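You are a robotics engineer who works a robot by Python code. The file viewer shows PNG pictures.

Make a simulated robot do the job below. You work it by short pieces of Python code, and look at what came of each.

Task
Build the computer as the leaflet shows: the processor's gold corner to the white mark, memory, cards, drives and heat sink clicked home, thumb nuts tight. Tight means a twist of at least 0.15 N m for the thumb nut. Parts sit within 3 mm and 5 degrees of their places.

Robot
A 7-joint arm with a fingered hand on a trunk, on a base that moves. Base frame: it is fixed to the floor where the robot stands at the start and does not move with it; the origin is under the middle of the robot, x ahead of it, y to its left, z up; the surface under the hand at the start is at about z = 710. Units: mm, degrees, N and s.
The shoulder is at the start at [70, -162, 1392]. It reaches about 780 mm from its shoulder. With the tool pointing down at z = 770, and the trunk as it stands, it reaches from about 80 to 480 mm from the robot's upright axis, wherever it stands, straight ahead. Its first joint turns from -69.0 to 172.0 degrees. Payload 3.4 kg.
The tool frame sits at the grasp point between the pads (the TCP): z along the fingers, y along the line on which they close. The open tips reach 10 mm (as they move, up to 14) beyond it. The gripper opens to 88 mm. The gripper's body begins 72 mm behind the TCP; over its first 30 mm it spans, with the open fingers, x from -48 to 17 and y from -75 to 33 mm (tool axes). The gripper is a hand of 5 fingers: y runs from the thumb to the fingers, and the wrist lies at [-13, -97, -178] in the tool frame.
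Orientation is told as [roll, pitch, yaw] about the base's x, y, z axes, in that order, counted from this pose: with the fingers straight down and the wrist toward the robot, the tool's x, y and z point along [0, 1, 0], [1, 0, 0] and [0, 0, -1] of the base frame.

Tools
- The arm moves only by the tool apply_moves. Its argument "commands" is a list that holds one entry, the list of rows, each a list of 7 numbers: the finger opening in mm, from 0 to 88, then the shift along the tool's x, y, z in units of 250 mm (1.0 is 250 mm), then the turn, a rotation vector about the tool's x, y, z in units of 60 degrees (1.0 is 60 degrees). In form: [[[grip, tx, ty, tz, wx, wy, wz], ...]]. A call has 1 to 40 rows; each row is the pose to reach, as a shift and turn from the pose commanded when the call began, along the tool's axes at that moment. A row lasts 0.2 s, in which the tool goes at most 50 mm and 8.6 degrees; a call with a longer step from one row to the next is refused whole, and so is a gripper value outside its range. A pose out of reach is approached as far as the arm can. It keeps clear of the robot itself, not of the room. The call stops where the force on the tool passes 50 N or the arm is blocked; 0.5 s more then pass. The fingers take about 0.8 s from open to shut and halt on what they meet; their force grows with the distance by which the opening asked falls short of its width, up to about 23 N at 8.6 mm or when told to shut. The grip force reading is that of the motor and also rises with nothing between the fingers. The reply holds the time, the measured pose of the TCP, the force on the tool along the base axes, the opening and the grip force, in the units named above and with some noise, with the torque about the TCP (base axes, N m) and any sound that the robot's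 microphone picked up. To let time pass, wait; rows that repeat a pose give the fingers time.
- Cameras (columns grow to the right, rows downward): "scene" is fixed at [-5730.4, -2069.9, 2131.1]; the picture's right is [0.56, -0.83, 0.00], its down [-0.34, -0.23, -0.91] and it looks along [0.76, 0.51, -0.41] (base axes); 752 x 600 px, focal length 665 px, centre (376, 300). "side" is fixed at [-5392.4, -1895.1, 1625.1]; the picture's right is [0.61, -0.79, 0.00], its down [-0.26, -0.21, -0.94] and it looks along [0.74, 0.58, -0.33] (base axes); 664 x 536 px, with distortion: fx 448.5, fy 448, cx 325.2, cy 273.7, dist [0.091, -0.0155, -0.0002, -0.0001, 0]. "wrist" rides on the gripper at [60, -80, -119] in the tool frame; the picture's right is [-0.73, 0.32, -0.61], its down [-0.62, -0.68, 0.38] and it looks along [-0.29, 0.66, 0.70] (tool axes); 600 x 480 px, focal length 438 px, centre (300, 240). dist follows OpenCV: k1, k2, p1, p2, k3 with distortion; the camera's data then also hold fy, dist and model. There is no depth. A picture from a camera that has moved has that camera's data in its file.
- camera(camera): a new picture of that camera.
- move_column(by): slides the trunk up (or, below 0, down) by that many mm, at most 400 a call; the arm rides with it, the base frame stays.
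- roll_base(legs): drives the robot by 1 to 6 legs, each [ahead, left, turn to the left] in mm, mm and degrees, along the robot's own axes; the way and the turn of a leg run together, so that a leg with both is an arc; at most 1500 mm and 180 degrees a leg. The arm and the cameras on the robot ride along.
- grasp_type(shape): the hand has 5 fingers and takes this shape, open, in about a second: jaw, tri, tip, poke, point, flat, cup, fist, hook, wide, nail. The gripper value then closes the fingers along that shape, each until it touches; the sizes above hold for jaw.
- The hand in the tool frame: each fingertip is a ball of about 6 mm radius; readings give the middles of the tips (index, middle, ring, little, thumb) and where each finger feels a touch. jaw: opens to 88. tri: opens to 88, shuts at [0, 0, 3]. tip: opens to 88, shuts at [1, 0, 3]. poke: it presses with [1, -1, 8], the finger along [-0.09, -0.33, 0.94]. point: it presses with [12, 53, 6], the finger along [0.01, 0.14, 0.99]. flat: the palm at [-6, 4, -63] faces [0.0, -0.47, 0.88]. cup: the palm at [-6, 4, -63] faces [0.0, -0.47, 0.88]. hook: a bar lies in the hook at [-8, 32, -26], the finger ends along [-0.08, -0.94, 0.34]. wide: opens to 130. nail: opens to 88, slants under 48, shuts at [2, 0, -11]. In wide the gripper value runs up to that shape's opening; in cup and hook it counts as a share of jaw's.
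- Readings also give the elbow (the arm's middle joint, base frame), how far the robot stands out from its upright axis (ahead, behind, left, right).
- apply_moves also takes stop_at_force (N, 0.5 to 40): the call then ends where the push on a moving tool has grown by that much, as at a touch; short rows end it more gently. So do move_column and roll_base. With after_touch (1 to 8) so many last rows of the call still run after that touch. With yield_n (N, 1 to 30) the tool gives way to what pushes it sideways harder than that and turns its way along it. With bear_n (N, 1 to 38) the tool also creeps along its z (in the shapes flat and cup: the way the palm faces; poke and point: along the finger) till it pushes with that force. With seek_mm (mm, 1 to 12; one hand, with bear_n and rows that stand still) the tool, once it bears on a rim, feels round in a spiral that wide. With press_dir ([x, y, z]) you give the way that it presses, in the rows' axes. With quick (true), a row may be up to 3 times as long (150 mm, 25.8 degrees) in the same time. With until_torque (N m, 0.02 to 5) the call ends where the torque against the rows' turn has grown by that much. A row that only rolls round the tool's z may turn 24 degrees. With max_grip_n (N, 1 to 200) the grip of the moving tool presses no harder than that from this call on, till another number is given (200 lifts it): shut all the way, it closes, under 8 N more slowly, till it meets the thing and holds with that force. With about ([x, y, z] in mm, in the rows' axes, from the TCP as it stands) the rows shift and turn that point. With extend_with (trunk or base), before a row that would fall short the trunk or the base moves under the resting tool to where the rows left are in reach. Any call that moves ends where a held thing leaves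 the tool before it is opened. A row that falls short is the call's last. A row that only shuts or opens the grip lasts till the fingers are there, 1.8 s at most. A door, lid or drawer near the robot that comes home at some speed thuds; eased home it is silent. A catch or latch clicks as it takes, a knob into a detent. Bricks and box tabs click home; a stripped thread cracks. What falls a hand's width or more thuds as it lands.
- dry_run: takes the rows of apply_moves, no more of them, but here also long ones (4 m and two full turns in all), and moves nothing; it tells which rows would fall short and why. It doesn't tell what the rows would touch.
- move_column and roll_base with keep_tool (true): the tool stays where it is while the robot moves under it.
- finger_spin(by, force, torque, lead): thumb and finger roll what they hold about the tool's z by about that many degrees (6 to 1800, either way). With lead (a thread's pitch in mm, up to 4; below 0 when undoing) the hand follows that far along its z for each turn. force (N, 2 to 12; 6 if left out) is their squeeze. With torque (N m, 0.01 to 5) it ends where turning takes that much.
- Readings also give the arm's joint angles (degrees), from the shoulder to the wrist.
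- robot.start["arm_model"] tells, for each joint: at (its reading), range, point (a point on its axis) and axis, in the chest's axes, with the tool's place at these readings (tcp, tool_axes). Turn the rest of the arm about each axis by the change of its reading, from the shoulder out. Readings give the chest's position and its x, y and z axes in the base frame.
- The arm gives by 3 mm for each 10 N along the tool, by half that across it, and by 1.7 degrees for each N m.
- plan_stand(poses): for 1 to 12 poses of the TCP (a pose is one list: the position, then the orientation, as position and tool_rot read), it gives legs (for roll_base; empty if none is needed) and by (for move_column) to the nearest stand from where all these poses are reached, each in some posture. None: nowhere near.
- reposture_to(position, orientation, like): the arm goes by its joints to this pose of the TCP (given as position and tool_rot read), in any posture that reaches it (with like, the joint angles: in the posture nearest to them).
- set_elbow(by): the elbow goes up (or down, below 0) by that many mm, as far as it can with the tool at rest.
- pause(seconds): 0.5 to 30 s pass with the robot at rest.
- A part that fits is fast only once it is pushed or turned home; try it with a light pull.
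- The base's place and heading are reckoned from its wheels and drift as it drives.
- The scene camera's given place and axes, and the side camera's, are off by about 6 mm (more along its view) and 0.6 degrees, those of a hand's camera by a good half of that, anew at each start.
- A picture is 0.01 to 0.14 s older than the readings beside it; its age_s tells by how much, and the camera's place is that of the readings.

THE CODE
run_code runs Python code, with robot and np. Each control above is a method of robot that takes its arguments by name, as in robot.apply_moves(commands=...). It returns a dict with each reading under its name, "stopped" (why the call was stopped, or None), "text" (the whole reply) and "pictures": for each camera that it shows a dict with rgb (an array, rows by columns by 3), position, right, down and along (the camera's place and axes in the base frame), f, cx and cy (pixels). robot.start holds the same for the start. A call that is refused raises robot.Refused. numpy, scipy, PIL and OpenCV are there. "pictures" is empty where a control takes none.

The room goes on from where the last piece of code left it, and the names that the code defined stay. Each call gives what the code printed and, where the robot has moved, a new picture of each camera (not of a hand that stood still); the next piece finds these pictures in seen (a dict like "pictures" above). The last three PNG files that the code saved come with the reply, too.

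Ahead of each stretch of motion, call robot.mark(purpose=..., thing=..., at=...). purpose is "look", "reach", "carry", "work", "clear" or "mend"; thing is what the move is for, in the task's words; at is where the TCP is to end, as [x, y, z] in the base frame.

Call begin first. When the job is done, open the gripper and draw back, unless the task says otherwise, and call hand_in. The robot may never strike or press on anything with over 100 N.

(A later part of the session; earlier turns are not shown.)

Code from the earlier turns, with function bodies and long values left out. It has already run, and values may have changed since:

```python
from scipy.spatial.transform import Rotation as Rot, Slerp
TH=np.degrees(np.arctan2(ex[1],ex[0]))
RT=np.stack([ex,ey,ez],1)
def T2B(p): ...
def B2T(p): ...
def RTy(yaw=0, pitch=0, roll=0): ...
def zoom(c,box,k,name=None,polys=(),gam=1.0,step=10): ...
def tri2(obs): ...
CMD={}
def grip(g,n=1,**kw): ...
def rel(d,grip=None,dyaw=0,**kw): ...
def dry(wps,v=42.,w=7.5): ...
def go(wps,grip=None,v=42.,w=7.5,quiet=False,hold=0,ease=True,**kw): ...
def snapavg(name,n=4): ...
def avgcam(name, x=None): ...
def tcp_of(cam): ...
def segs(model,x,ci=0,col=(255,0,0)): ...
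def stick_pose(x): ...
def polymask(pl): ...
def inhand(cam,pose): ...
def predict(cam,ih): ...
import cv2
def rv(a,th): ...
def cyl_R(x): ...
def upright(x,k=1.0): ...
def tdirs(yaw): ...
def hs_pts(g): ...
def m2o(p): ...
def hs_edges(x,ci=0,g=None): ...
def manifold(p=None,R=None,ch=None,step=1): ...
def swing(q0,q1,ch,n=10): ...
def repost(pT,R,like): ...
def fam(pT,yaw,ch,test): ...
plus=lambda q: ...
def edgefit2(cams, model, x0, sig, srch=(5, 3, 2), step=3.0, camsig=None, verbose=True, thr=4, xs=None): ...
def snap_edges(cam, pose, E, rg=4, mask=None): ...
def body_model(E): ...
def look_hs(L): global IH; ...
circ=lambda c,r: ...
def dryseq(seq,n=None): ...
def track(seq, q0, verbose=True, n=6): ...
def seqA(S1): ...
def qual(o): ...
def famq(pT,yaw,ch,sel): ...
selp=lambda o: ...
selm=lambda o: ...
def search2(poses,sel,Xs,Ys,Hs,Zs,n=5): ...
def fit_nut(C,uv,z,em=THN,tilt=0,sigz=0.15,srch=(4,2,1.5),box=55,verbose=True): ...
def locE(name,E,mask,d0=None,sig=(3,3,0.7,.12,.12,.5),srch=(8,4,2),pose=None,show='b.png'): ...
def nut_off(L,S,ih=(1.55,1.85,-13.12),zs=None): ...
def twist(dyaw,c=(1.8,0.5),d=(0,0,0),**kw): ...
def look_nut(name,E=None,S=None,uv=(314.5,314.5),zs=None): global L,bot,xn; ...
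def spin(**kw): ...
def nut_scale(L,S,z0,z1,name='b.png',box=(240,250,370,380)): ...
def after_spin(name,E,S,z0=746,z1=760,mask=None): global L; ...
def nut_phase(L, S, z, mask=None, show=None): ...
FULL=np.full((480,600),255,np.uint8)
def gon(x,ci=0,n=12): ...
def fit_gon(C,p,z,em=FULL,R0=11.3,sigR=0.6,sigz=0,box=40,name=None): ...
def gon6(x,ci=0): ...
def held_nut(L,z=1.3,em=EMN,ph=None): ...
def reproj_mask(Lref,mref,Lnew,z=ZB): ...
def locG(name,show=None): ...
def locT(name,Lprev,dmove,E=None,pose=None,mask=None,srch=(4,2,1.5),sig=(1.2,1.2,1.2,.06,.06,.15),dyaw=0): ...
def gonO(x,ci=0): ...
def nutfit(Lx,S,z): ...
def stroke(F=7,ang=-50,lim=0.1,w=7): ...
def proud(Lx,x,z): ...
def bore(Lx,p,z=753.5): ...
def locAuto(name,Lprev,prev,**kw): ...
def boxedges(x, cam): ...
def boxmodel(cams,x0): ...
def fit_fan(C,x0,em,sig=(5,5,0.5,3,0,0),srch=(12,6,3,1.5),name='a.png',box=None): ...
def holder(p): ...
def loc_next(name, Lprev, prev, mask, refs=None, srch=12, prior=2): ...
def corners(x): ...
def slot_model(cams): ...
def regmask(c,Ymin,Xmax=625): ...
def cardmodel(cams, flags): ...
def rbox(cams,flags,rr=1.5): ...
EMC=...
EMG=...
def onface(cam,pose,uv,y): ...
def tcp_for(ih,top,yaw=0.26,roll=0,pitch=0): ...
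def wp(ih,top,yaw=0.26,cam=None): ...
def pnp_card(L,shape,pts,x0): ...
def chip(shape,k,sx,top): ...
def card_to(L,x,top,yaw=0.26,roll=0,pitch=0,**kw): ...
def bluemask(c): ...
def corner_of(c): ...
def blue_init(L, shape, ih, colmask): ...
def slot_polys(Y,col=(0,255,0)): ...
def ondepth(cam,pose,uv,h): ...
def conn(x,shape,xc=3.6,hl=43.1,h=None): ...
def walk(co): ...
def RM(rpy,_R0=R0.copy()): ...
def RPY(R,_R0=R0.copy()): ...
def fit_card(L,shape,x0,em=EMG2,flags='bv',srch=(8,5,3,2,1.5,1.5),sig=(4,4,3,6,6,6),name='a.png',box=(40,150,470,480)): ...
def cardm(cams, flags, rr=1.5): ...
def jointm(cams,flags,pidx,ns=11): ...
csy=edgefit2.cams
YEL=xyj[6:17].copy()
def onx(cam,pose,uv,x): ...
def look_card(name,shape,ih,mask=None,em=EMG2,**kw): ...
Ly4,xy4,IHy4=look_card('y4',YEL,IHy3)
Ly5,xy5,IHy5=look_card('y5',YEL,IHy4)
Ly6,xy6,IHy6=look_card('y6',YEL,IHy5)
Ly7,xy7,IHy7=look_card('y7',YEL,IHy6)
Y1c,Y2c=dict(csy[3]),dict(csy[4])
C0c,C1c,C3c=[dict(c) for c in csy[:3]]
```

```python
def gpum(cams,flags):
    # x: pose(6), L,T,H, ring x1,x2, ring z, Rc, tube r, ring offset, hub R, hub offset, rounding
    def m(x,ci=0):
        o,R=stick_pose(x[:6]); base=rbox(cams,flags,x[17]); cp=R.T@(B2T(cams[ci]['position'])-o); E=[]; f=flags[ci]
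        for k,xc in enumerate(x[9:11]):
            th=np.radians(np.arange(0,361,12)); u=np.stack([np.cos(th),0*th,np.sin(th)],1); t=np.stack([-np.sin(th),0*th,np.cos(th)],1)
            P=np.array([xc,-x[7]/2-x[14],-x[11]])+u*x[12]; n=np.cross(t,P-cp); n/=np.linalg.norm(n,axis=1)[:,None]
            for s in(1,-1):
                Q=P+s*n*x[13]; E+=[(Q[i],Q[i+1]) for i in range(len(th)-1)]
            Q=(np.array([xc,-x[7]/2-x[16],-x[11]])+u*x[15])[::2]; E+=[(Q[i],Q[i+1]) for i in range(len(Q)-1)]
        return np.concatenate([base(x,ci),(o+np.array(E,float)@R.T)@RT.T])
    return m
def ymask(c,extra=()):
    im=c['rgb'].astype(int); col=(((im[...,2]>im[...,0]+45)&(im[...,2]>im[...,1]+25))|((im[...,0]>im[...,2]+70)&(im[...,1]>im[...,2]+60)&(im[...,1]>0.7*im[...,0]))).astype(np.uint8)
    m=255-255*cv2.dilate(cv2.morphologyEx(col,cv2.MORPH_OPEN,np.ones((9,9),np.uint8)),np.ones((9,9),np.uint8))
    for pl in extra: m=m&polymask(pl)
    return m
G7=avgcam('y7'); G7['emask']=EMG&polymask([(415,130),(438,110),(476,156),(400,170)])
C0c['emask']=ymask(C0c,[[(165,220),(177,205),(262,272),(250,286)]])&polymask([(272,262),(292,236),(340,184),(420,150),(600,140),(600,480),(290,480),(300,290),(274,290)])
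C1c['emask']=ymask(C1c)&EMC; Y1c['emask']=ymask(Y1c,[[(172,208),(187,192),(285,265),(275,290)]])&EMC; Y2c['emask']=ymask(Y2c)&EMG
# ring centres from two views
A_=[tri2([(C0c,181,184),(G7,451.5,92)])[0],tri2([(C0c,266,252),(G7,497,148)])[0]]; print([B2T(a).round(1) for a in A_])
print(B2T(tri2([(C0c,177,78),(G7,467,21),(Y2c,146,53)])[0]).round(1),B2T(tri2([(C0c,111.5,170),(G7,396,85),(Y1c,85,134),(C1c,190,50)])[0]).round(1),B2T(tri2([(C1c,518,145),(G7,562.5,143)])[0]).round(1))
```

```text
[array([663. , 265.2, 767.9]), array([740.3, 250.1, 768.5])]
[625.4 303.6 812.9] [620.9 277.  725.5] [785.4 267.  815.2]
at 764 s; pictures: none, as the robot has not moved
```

```python
camsG=[C0c,C1c,Y1c,Y2c,G7]; gm=gpum(camsG,['fv','','','','v'])
g0=[704,272,813.5,-10.8,0,0,165,28,88,-38,41,45,35.5,1.7,0.3,12.5,0.5,1.5]
xg=edgefit2(camsG,gm,g0,[3,3,3,1,3,1,3,3,3,3,3,3,2,.3,.5,1,.5,.5],srch=(6,4,3,2,1.5,1.5),step=3,camsig=[.4,.4,.4,.06,.06,.06]); csg=edgefit2.cams
zoom(csg[0],(100,65,390,310),4,'a.png',gam=0.55,polys=segs(gm,xg,0,(0,255,0)))
zoom(csg[2],(75,0,420,320),3,'b.png',gam=0.55,polys=segs(gm,xg,2,(0,255,0)))
zoom(csg[4],(390,10,600,190),5,'c.png',gam=0.55,polys=segs(gm,xg,4,(0,255,0)))
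```

```text
edgefit2 [704.28, 272.13, 812.23, -10.71, 4.46, -0.06, 167.55, 33.61, 87.58, -39.13, 39.8, 43.46, 35.78, 1.36, 0.53, 12.93, 0.65, 1.37] n 1737 med 0.24 in 0.97
[[-0.06  0.05  0.3   0.03  0.    0.  ]
 [-0.09  0.09  0.03  0.03  0.   -0.  ]
 [-0.13  0.02  0.47 -0.   -0.01  0.02]
 [ 0.33 -0.19 -0.66 -0.05 -0.02 -0.02]
 [-0.06  0.03 -0.11 -0.01  0.02  0.02]]
at 764 s; pictures: a.png, b.png, c.png
```

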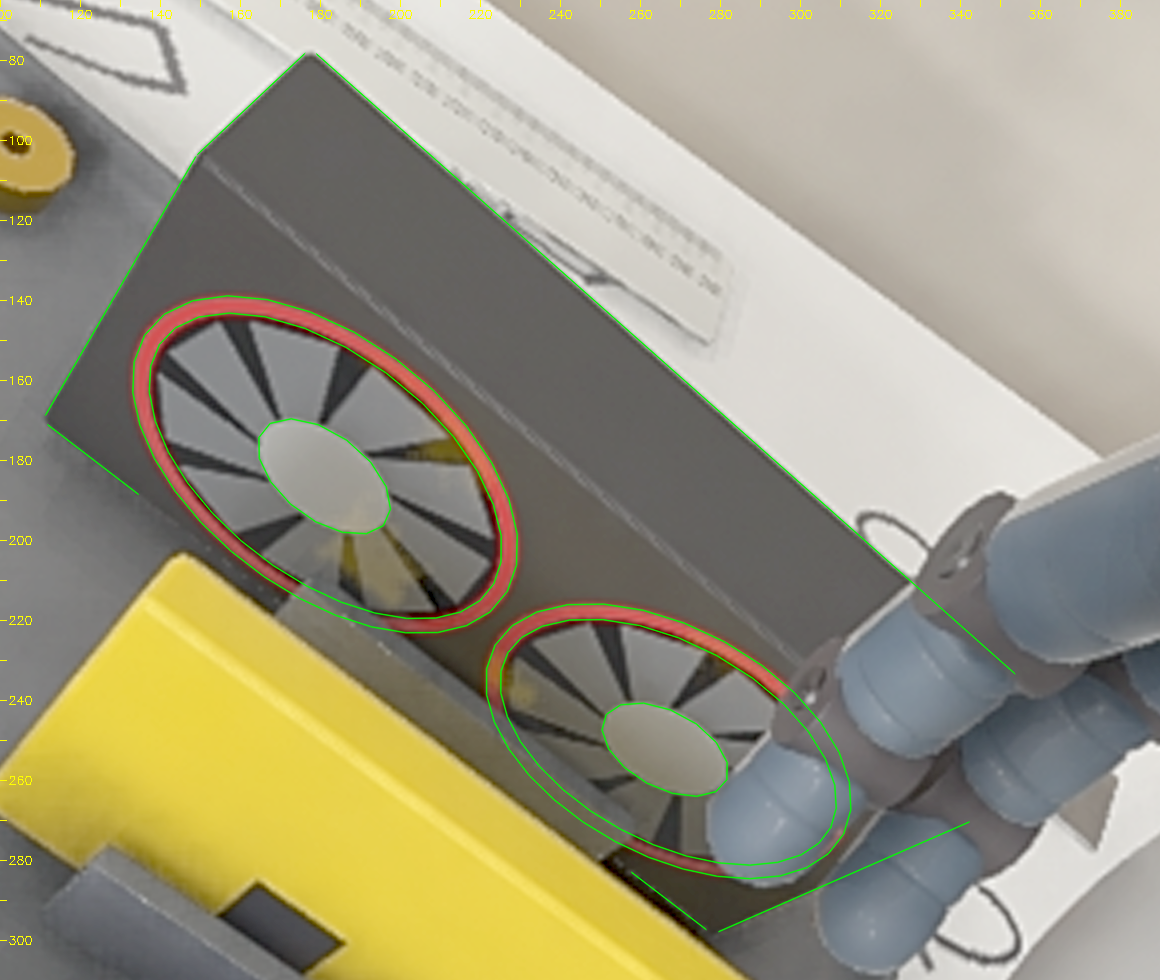

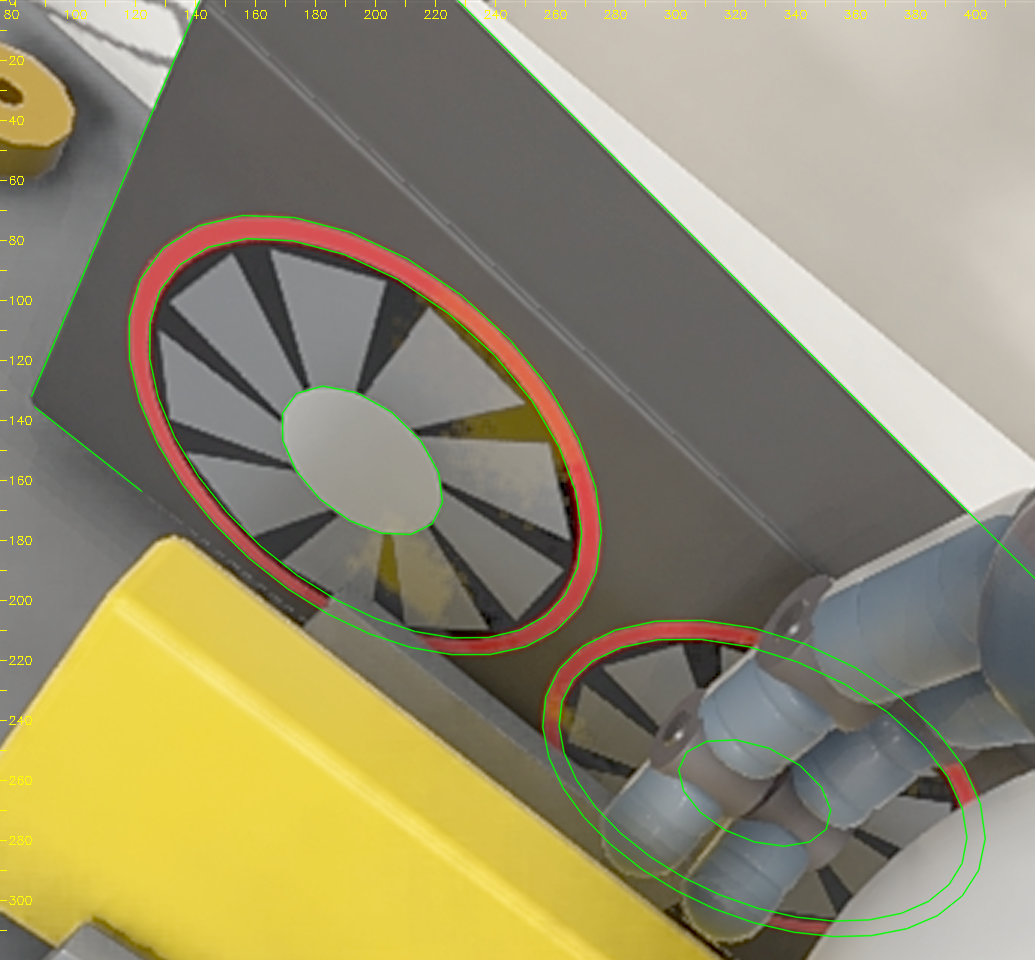

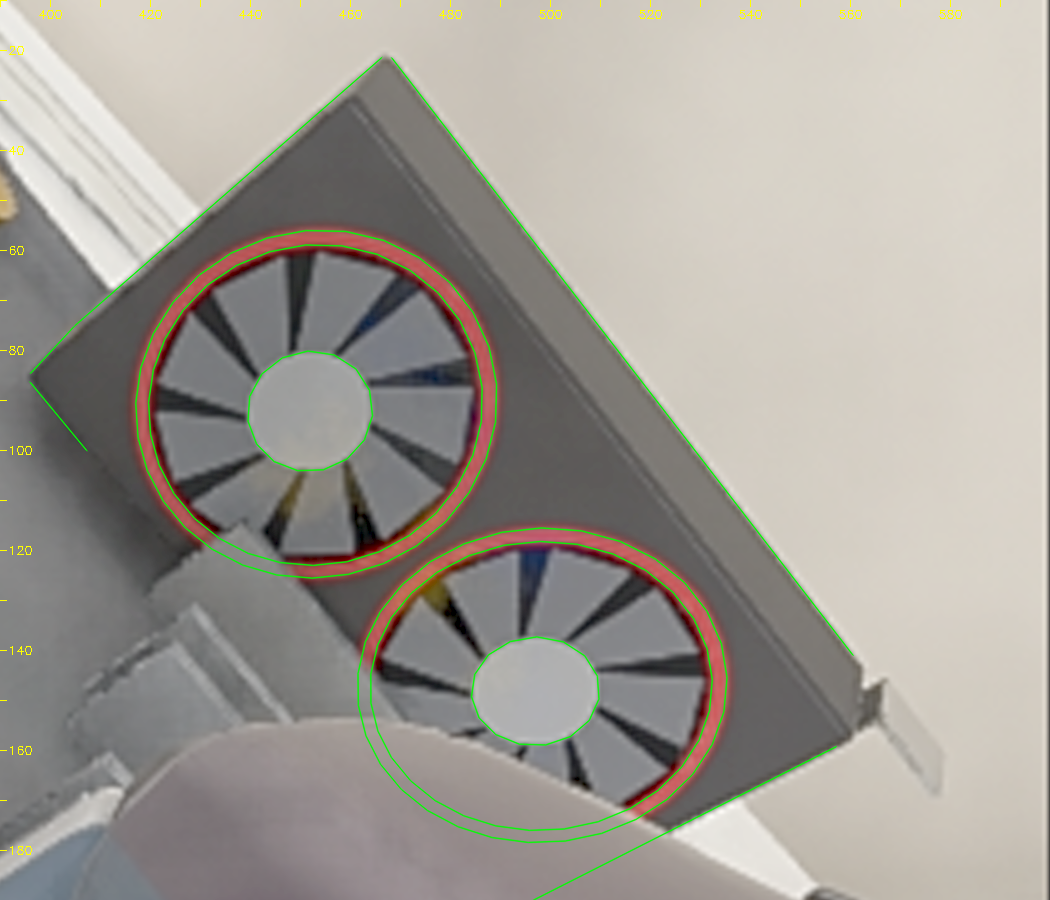

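```python
GPU=xg[6:].copy(); pg=stick_pose(xg[:6])
for c,uv in [(csg[4],(567,145.5)),(csg[4],(565,153.3)),(csg[1],(525.5,151)),(csg[1],(523.5,170))]: print(onx(c,pg,uv,GPU[0]/2).round(2))
for obs in [[(csg[4],567,145.5),(csg[1],525.5,151)],[(csg[4],577,169.3),(csg[0],374,277.5)],[(csg[4],578.7,161),(csg[0],379.5,260)]]:
    P,res=tri2(obs); print((pg[1].T@(B2T(P)-pg[0])).round(2),np.round(res,1).tolist())
IHg0=(np.array([9,-0.8,-10.]),np.diag([-1.,1,-1]))
pt,Rt=tcp_for(IHg0,xg[:3],xg[3],xg[4],0); print(B2T(pt),RPY(Rt)-[0,0,TH])
pc=CMD['p'].copy(); Rc=CMD['R'].copy(); off=T2B([-1.0,1.2,-1.2])
W=[(pc+T2B([0,0,35]),Rc,34),(T2B([590,-70,878]),RTy(87),44),(T2B([700,235,875]),Rt,56),(pt+off-Rt[:,2]*42,Rt,56),(pt+off,Rt,56)]
dry(W)
```

```text
[83.78  6.23  5.03]
[ 83.78 -10.91   4.22]
[83.78  6.53  4.6 ]
[ 83.78 -10.06   4.31]
[83.75  6.36  4.83] [[-0.2, 0.0], [0.4, -0.1]]
[107.49  -6.82   2.64] [[-0.1, -0.1], [0.1, 0.1]]
[106.6   9.2   3.9] [[-0.2, -0.2], [0.3, 0.2]]
[713.41678315 272.00330525 802.32652973] [ 0.         -4.45687142 79.28948753]
every row is in reach
at 764 s; pictures: scene, wrist, side
```

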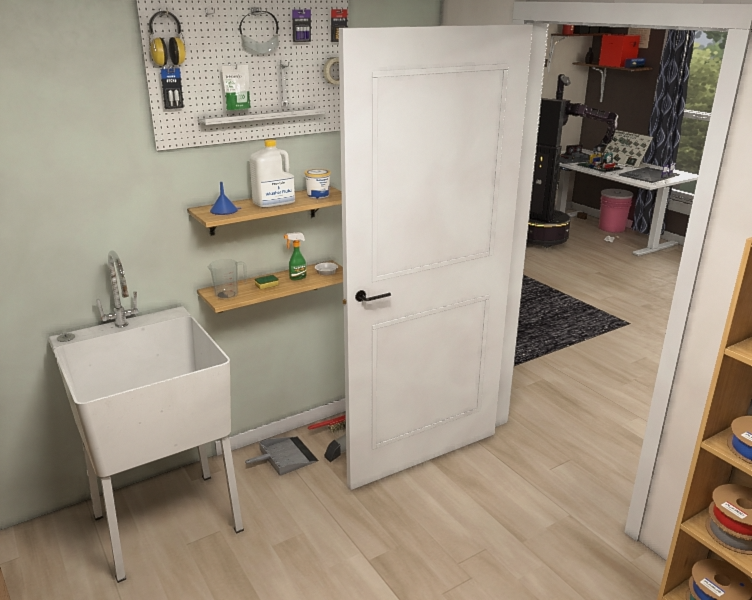

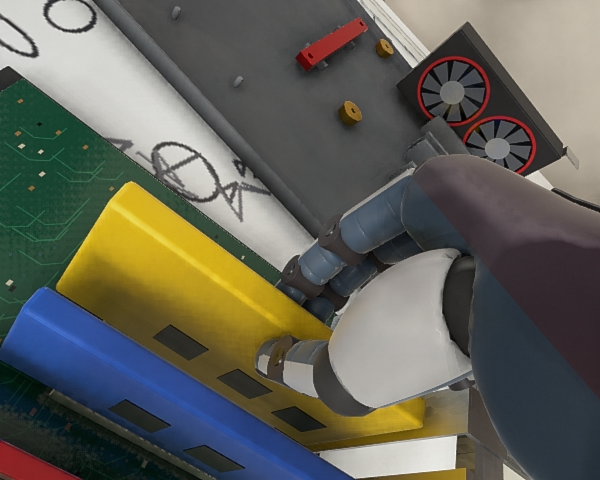

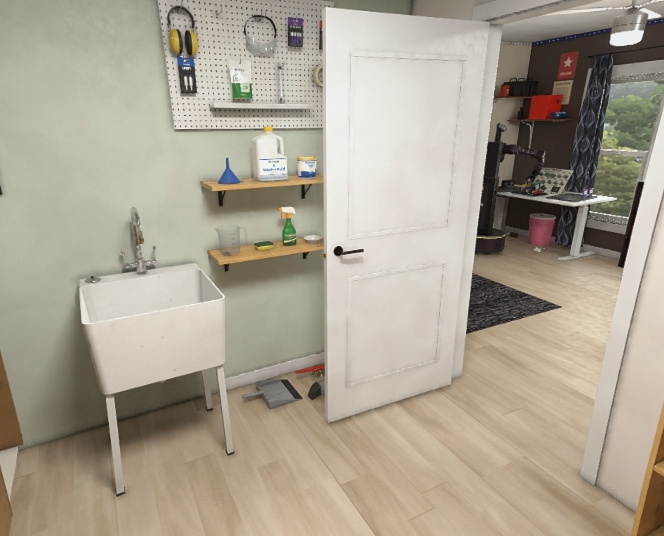

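```python
robot.mark(purpose='clear',thing='yellow card',at=(pc+T2B([0,0,35])).tolist())
go([(pc+T2B([0,0,-3]),Rc,26)],hold=1,quiet=True,max_grip_n=200)
robot.mark(purpose='reach',thing='black graphics card',at=pt.tolist())
r=go(W[:4],v=38,hold=1)
snapavg('g1'); G1=avgcam('g1'); G1['emask']=FULL
g1m=gpum([G1],['v']); zoom(G1,(0,0,600,480),2,'a.png',gam=0.55,polys=segs(g1m,xg,0,(0,255,0)),step=20)
```

```text
t=767.8 T=[713.0, 269.8, 842.3] rot=[0.3, -4.4, 79.2] F=[-0.3, -1.1, 0.5] M=[-0.0, -0.02, 0.01] w=55.5 ff=0.0 q=[70, 12, -101, 47, 116, -31, -44] err=[1.2, -0.2, -0.7]
at 768 s; pictures: scene, wrist, side, a.png
```

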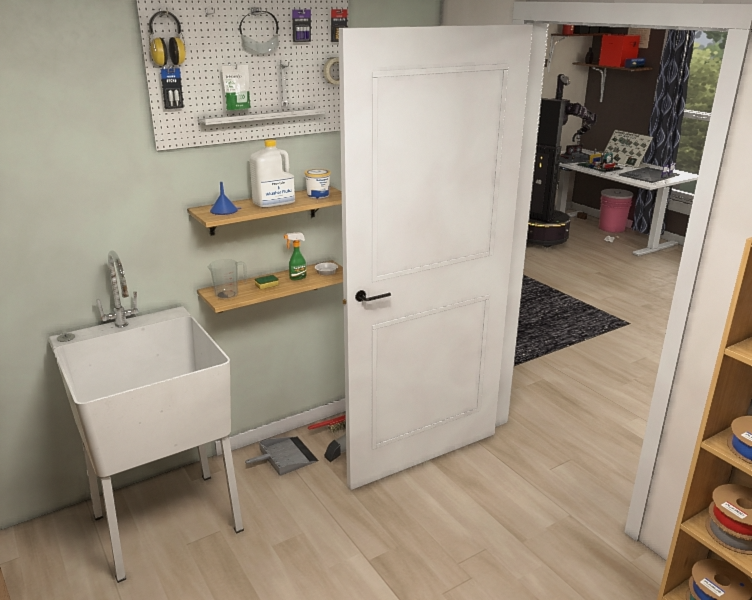

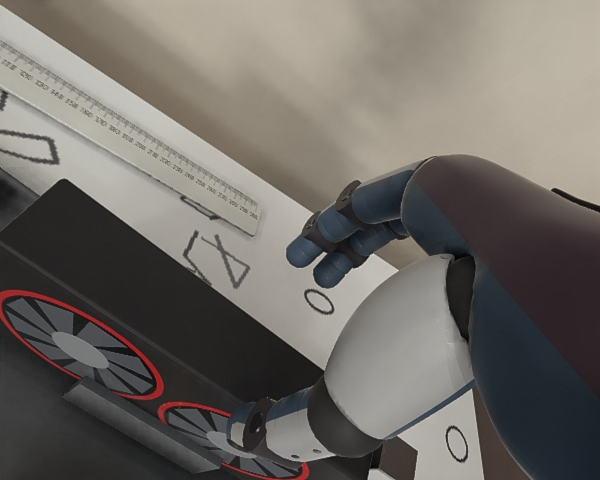

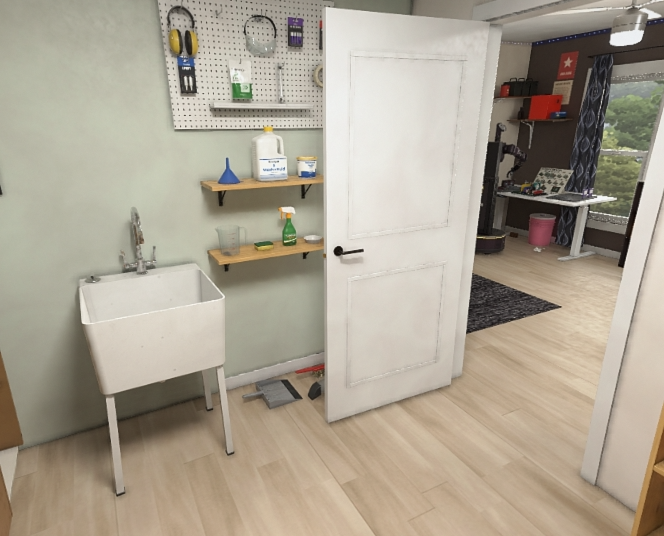

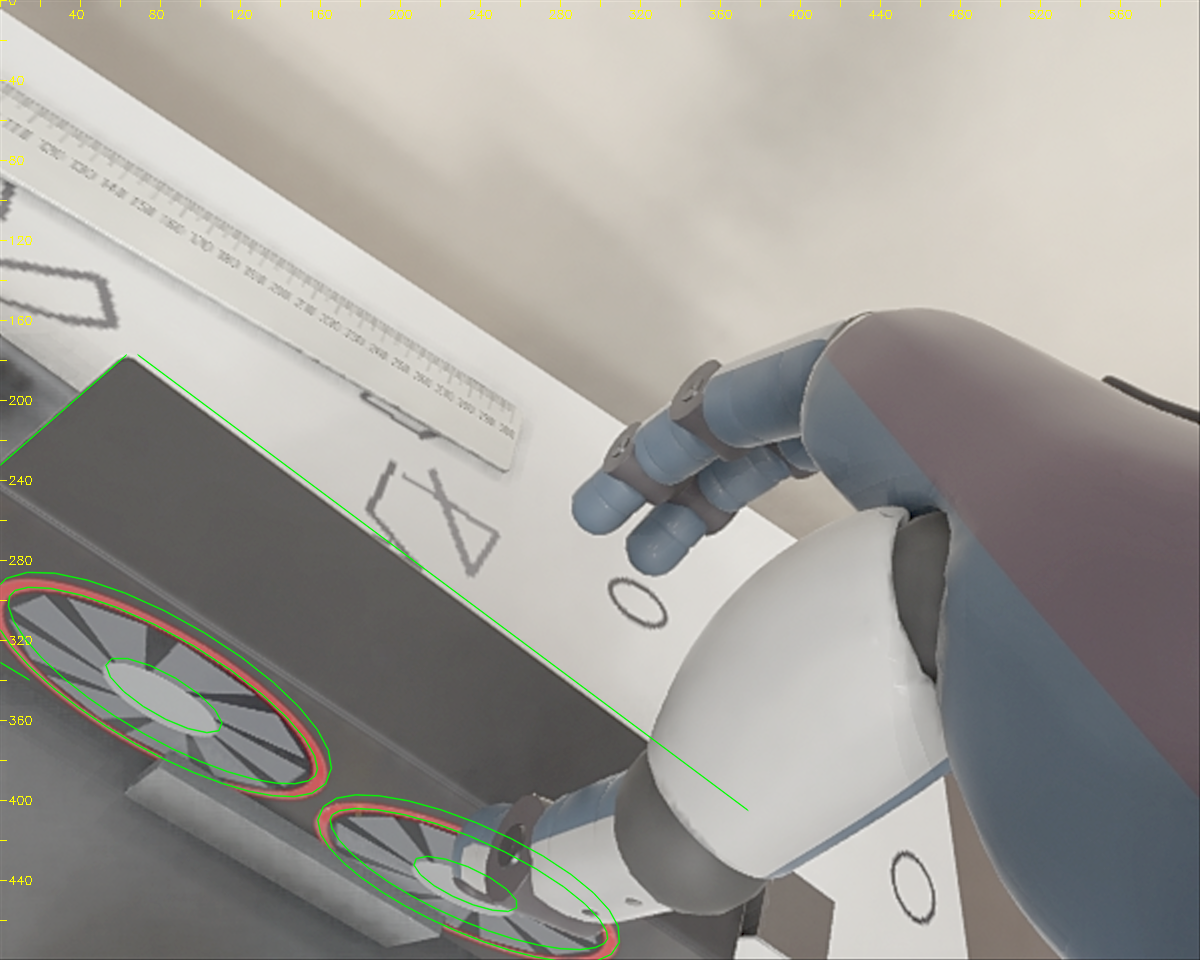

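```python
def gpum(cams,flags):
    # x: pose(6), L,T,H, ring x1,x2, ring z, Rc, half width, ring offset, hub R, hub offset, rounding
    def m(x,ci=0):
        o,R=stick_pose(x[:6]); base=rbox(cams,flags,x[17]); E=[]
        th=np.radians(np.arange(0,361,10)); u=np.stack([np.cos(th),0*th,np.sin(th)],1)*1.0025
        for k,xc in enumerate(x[9:11]):
            for s in(1,-1):
                Q=np.array([xc,-x[7]/2-x[14],-x[11]])+u*(x[12]+s*x[13]); E+=[(Q[i],Q[i+1]) for i in range(len(th)-1)]
            Q=(np.array([xc,-x[7]/2-x[16],-x[11]])+u*x[15]*1.008)[::2]; E+=[(Q[i],Q[i+1]) for i in range(len(Q)-1)]
        return np.concatenate([base(x,ci),(o+np.array(E,float)@R.T)@RT.T])
    return m
EMO=polymask([(282,250),(305,212),(350,175),(420,150),(600,140),(600,480),(520,480),(468,380),(385,442),(372,456),(345,461),(325,456),(300,465),(250,458),(223,440),(224,404),(268,392),(318,380),(321,366),(345,305),(310,290),(284,270)])
G1['emask']=EMO&polymask([(58,398),(80,376),(226,466),(195,478)])
camsG=[C0c,C1c,Y1c,Y2c,G7,G1]; gm=gpum(camsG,['fv','','','','v','v'])
g0=xg.copy(); g0[13]=1.6
xg=edgefit2(camsG,gm,g0,[3,3,3,1,3,1,3,3,3,3,3,3,2,.3,.4,1,.4,.5],srch=(4,3,2,1.5,1.5),step=3,camsig=[.4,.4,.4,.06,.06,.06]); csg=edgefit2.cams
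zoom(csg[5],(0,160,440,480),3,'a.png',gam=0.55,polys=segs(gm,xg,5,(0,255,0)),step=20)
zoom(csg[5],(345,425,435,480),12,'b.png',gam=0.5)
GPU=xg[6:].copy(); pg=stick_pose(xg[:6])
for c,uv in [(csg[4],(567,145.5)),(csg[4],(565,153.3)),(csg[1],(525.5,151))]: print(onx(c,pg,uv,GPU[0]/2).round(2))
```

```text
edgefit2 [704.02, 271.77, 812.59, -10.77, 4.01, -0.11, 167.21, 33.18, 87.27, -39.02, 39.73, 43.57, 35.52, 1.6, 0.72, 12.66, 0.73, 1.38] n 2261 med 0.01 in 1.0
[[-0.13 -0.16  0.19  0.02  0.01 -0.01]
 [-0.15  0.    0.1   0.02 -0.01  0.01]
 [-0.18 -0.18  0.53 -0.01  0.01  0.01]
 [ 0.24 -0.38 -0.79 -0.06 -0.02 -0.02]
 [-0.01  0.1  -0.09 -0.01  0.01  0.01]
 [ 0.24  0.63  0.05  0.03 -0.    0.01]]
[83.61  5.63  5.02]
[ 83.61 -11.5    4.09]
[83.61  6.38  4.47]
at 768 s; pictures: a.png, b.png
```

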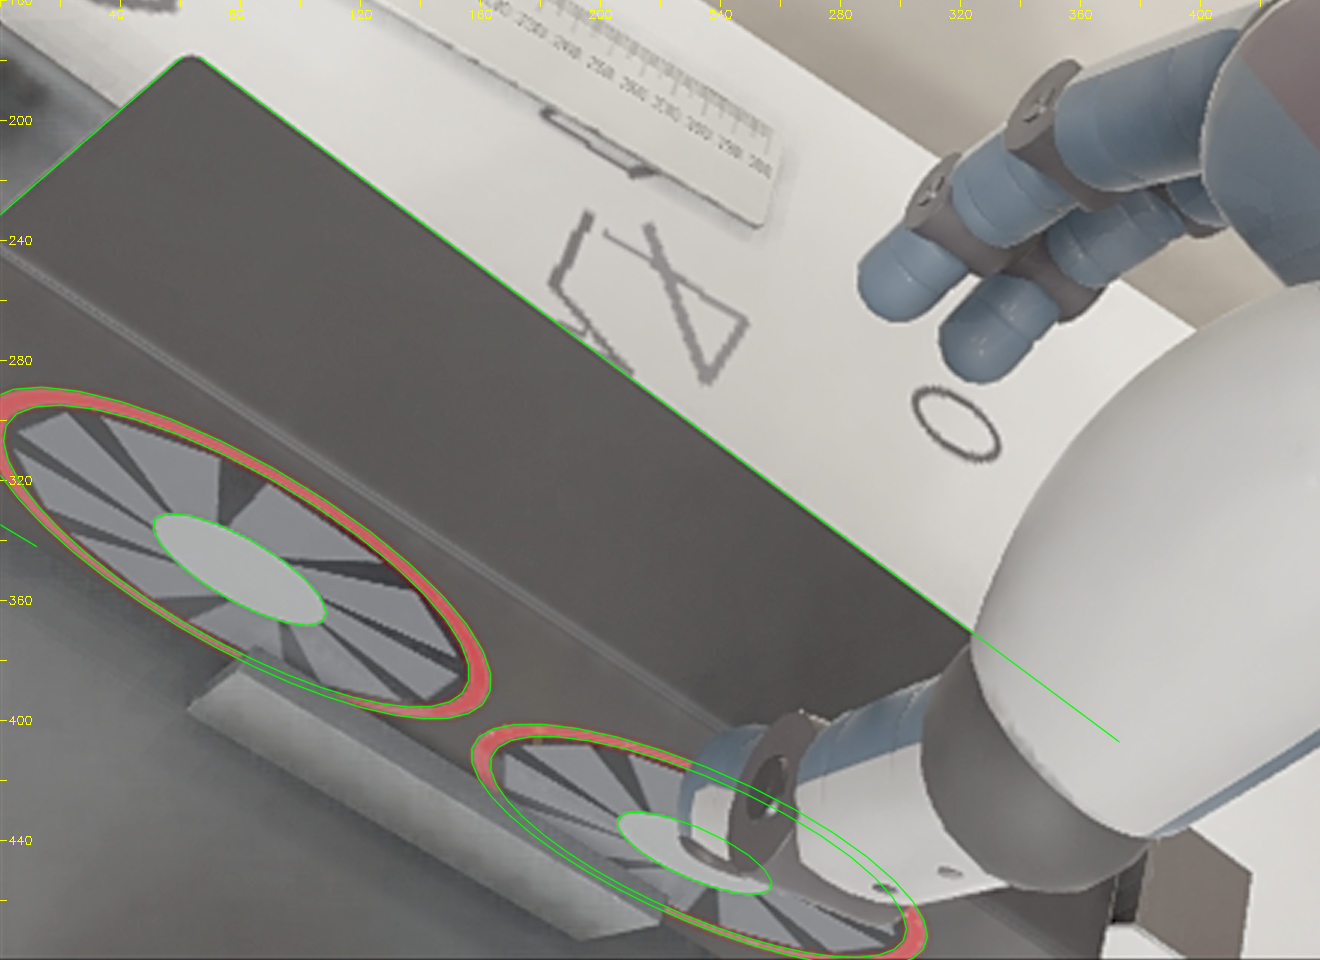

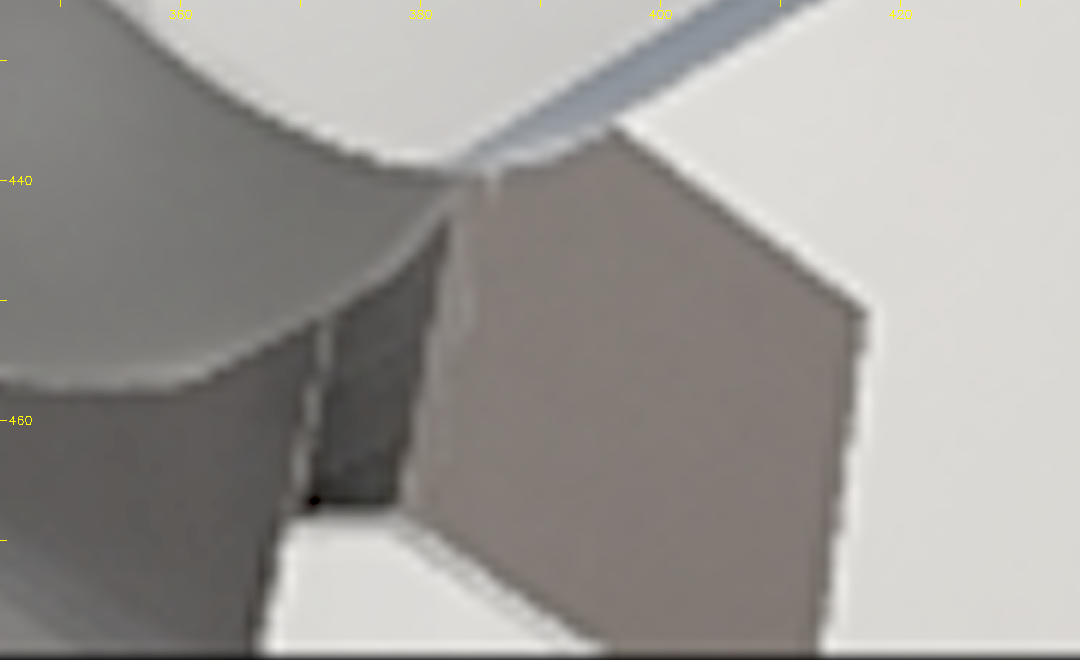

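```python
print(onx(csg[5],pg,(378.5,467.3),GPU[0]/2).round(2),[ondepth(csg[5],pg,uv,-4.5).round(2) for uv in [(378.5,467.3),(417.3,451),(396,435.5),(395,480)]])
pt,Rt=tcp_for(IHg0,xg[:3],xg[3],xg[4],0); pa,Ra=tcp_of(csg[5])
r=go([(CMD['p']+pt-pa+T2B([0,0,-1.2]),Rt@Ra.T@CMD['R'])],v=20,hold=1)
snapavg('g2'); G2=avgcam('g2'); G2['emask']=EMO&polymask([(85,380),(110,350),(270,450),(240,478)])
g2m=gpum([G2],['v']); xg2=edgefit2([G2],g2m,xg,[2,2,2,.5,.5,.5]+[0]*12,srch=(5,3,2,1.5))
zoom(G2,(0,100,520,480),2,'a.png',gam=0.55,polys=segs(g2m,xg2,0,(0,255,0)),step=20)
IHg=inhand(G2,stick_pose(xg2[:6])); print(IHg[0].round(2), Rot.from_matrix(np.diag([-1,1,-1])@IHg[1]).as_euler('ZYX',degrees=True).round(2))
```

```text
[83.61 -9.24  5.57] [array([84.61, -8.73,  4.5 ]), array([106.2 ,   8.54,   4.5 ]), array([91.43,  8.49,  4.5 ]), array([95.18, -9.22,  4.5 ])]
t=769.1 T=[711.1, 270.5, 798.9] rot=[-0.2, -3.7, 79.3] F=[-0.7, -0.5, -0.6] M=[-0.01, -0.01, -0.01] w=55.5 ff=0.1 q=[63, 6, -95, 34, 117, -33, -56] err=[0.2, -0.3, -2.7]
edgefit2 [704.26, 271.73, 812.91, -10.75, 4.07, 0.01, 167.21, 33.18, 87.27, -39.02, 39.73, 43.57, 35.52, 1.6, 0.72, 12.66, 0.73, 1.38] n 569 med 0.01 in 0.99
[  8.67   0.48 -13.23] [-0.01  0.25  0.29]
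at 769 s; pictures: scene, wrist, side, a.png
```

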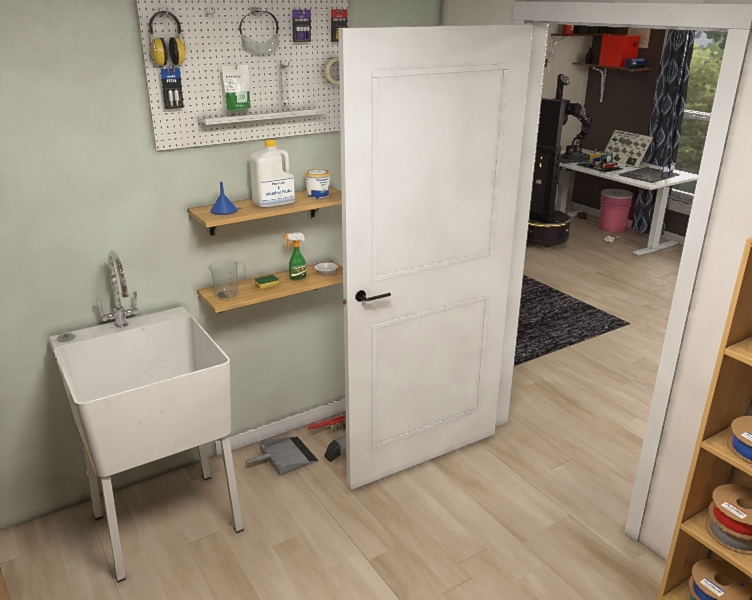

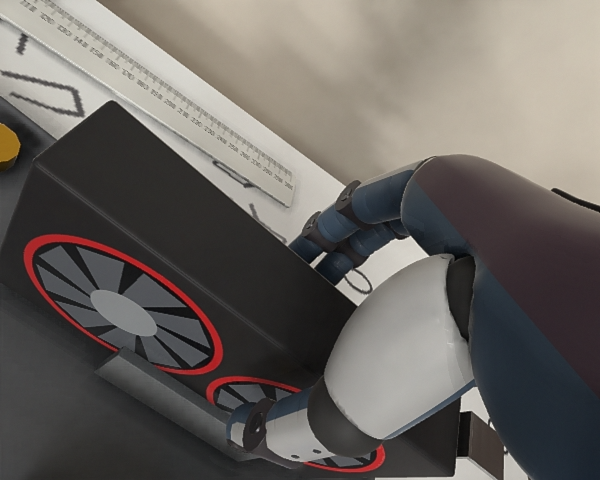

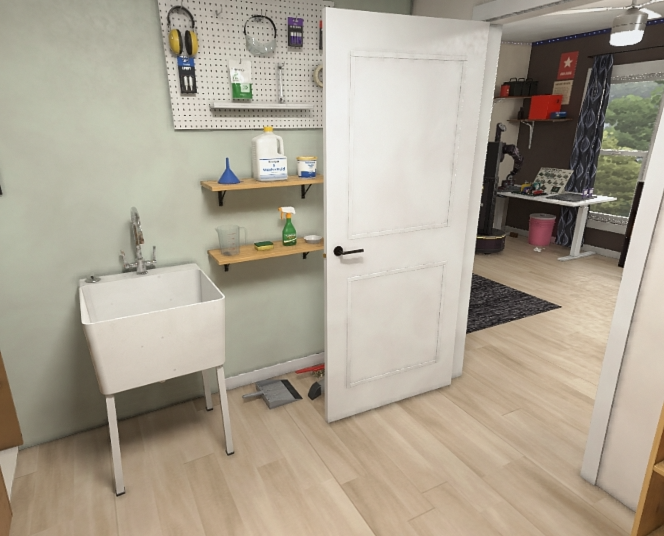

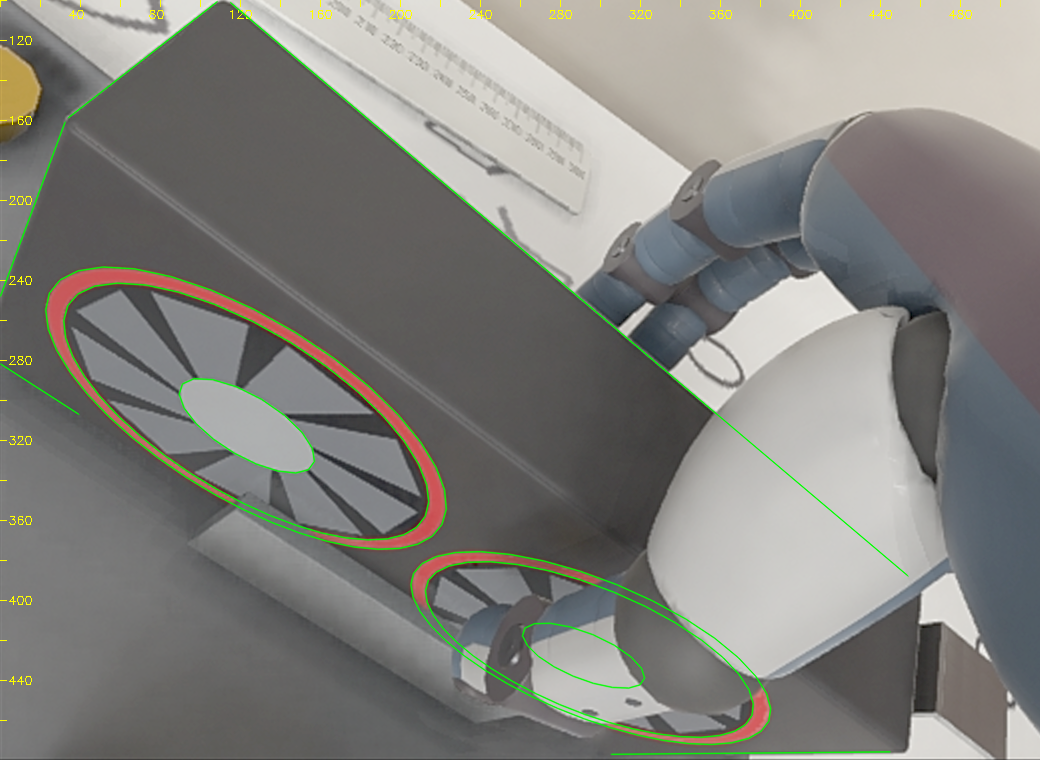

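```python
grip(0,n=2,max_grip_n=15)
robot.mark(purpose='carry',thing='black graphics card',at=T2B([552,-72,813]).tolist())
Rup=Rot.from_rotvec(-np.radians(4.0)*(RT@pg[1][:,0])).as_matrix()@CMD['R']
r=go([(CMD['p']+[0,0,26],CMD['R']),(CMD['p']+[0,0,52],Rup)],v=12,hold=2)
EMH=polymask([(280,250),(300,225),(345,185),(420,150),(600,140),(600,480),(520,480),(468,380),(385,428),(368,440),(340,442),(322,432),(290,437),(250,420),(236,400),(238,372),(268,360),(318,355),(324,340),(340,305),(305,300),(282,280)])
def fit_gpu(L,x0,srch=(6,4,3,2,1.5,1.5),sig=(4,4,3,6,6,6),name='a.png'):
    L['emask']=EMH; m=gpum([L],['bv']); x=edgefit2([L],m,[*x0,*GPU],[*sig]+[0]*12,srch=srch,step=2.5,verbose=False)
    zoom(L,(0,90,520,480),2,name,gam=0.55,polys=segs(m,x,0,(0,255,0)),step=20)
    ih=inhand(L,stick_pose(x[:6])); print('card',x[:6].round(2),'in hand',ih[0].round(2), Rot.from_matrix(np.diag([-1,1,-1])@ih[1]).as_euler('ZYX',degrees=True).round(2)); return x[:6],ih
snapavg('g3'); G3=avgcam('g3'); xg3,IHg3=fit_gpu(G3,predict(G3,IHg),srch=(10,6,4,3,2,1.5,1.5))
zoom(G3,(410,375,530,480),8,'b.png',gam=0.55)
```

```text
t=771.2 T=[711.3, 270.7, 798.8] rot=[-0.4, -3.8, 79.2] F=[0.5, 1.6, 0.7] M=[0.0, -0.01, -0.01] w=28.4 ff=14.8 q=[64, 6, -95, 34, 117, -33, -56]
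   | mean force: [0.58, 0.17, 0.24]
   | touch: [[8.0, 15.6, 3.0], [-6.4, 16.1, 3.7], -, -, [0.0, -18.1, 2.3]]
t=773.5 T=[712.5, 272.3, 848.5] rot=[-0.1, -0.3, 79.1] F=[-0.4, -0.8, -5.7] M=[-0.03, -0.0, 0.03] w=27.7 ff=15.1 q=[74, 10, -106, 48, 114, -33, -38] err=[1.6, 1.5, -5.1]
   | mean force: [0.09, 0.35, -4.62]
   | touch: [[8.3, 16.0, 3.2], [-7.3, 16.2, 3.6], -, -, [1.2, -18.3, 2.3]]
card [703.57 272.4  861.5  -11.08   2.27  -3.1 ] in hand [  9.93  -1.69 -12.42] [-0.18 -2.94  2.01]
at 774 s; pictures: scene, wrist, side, a.png, b.png
```

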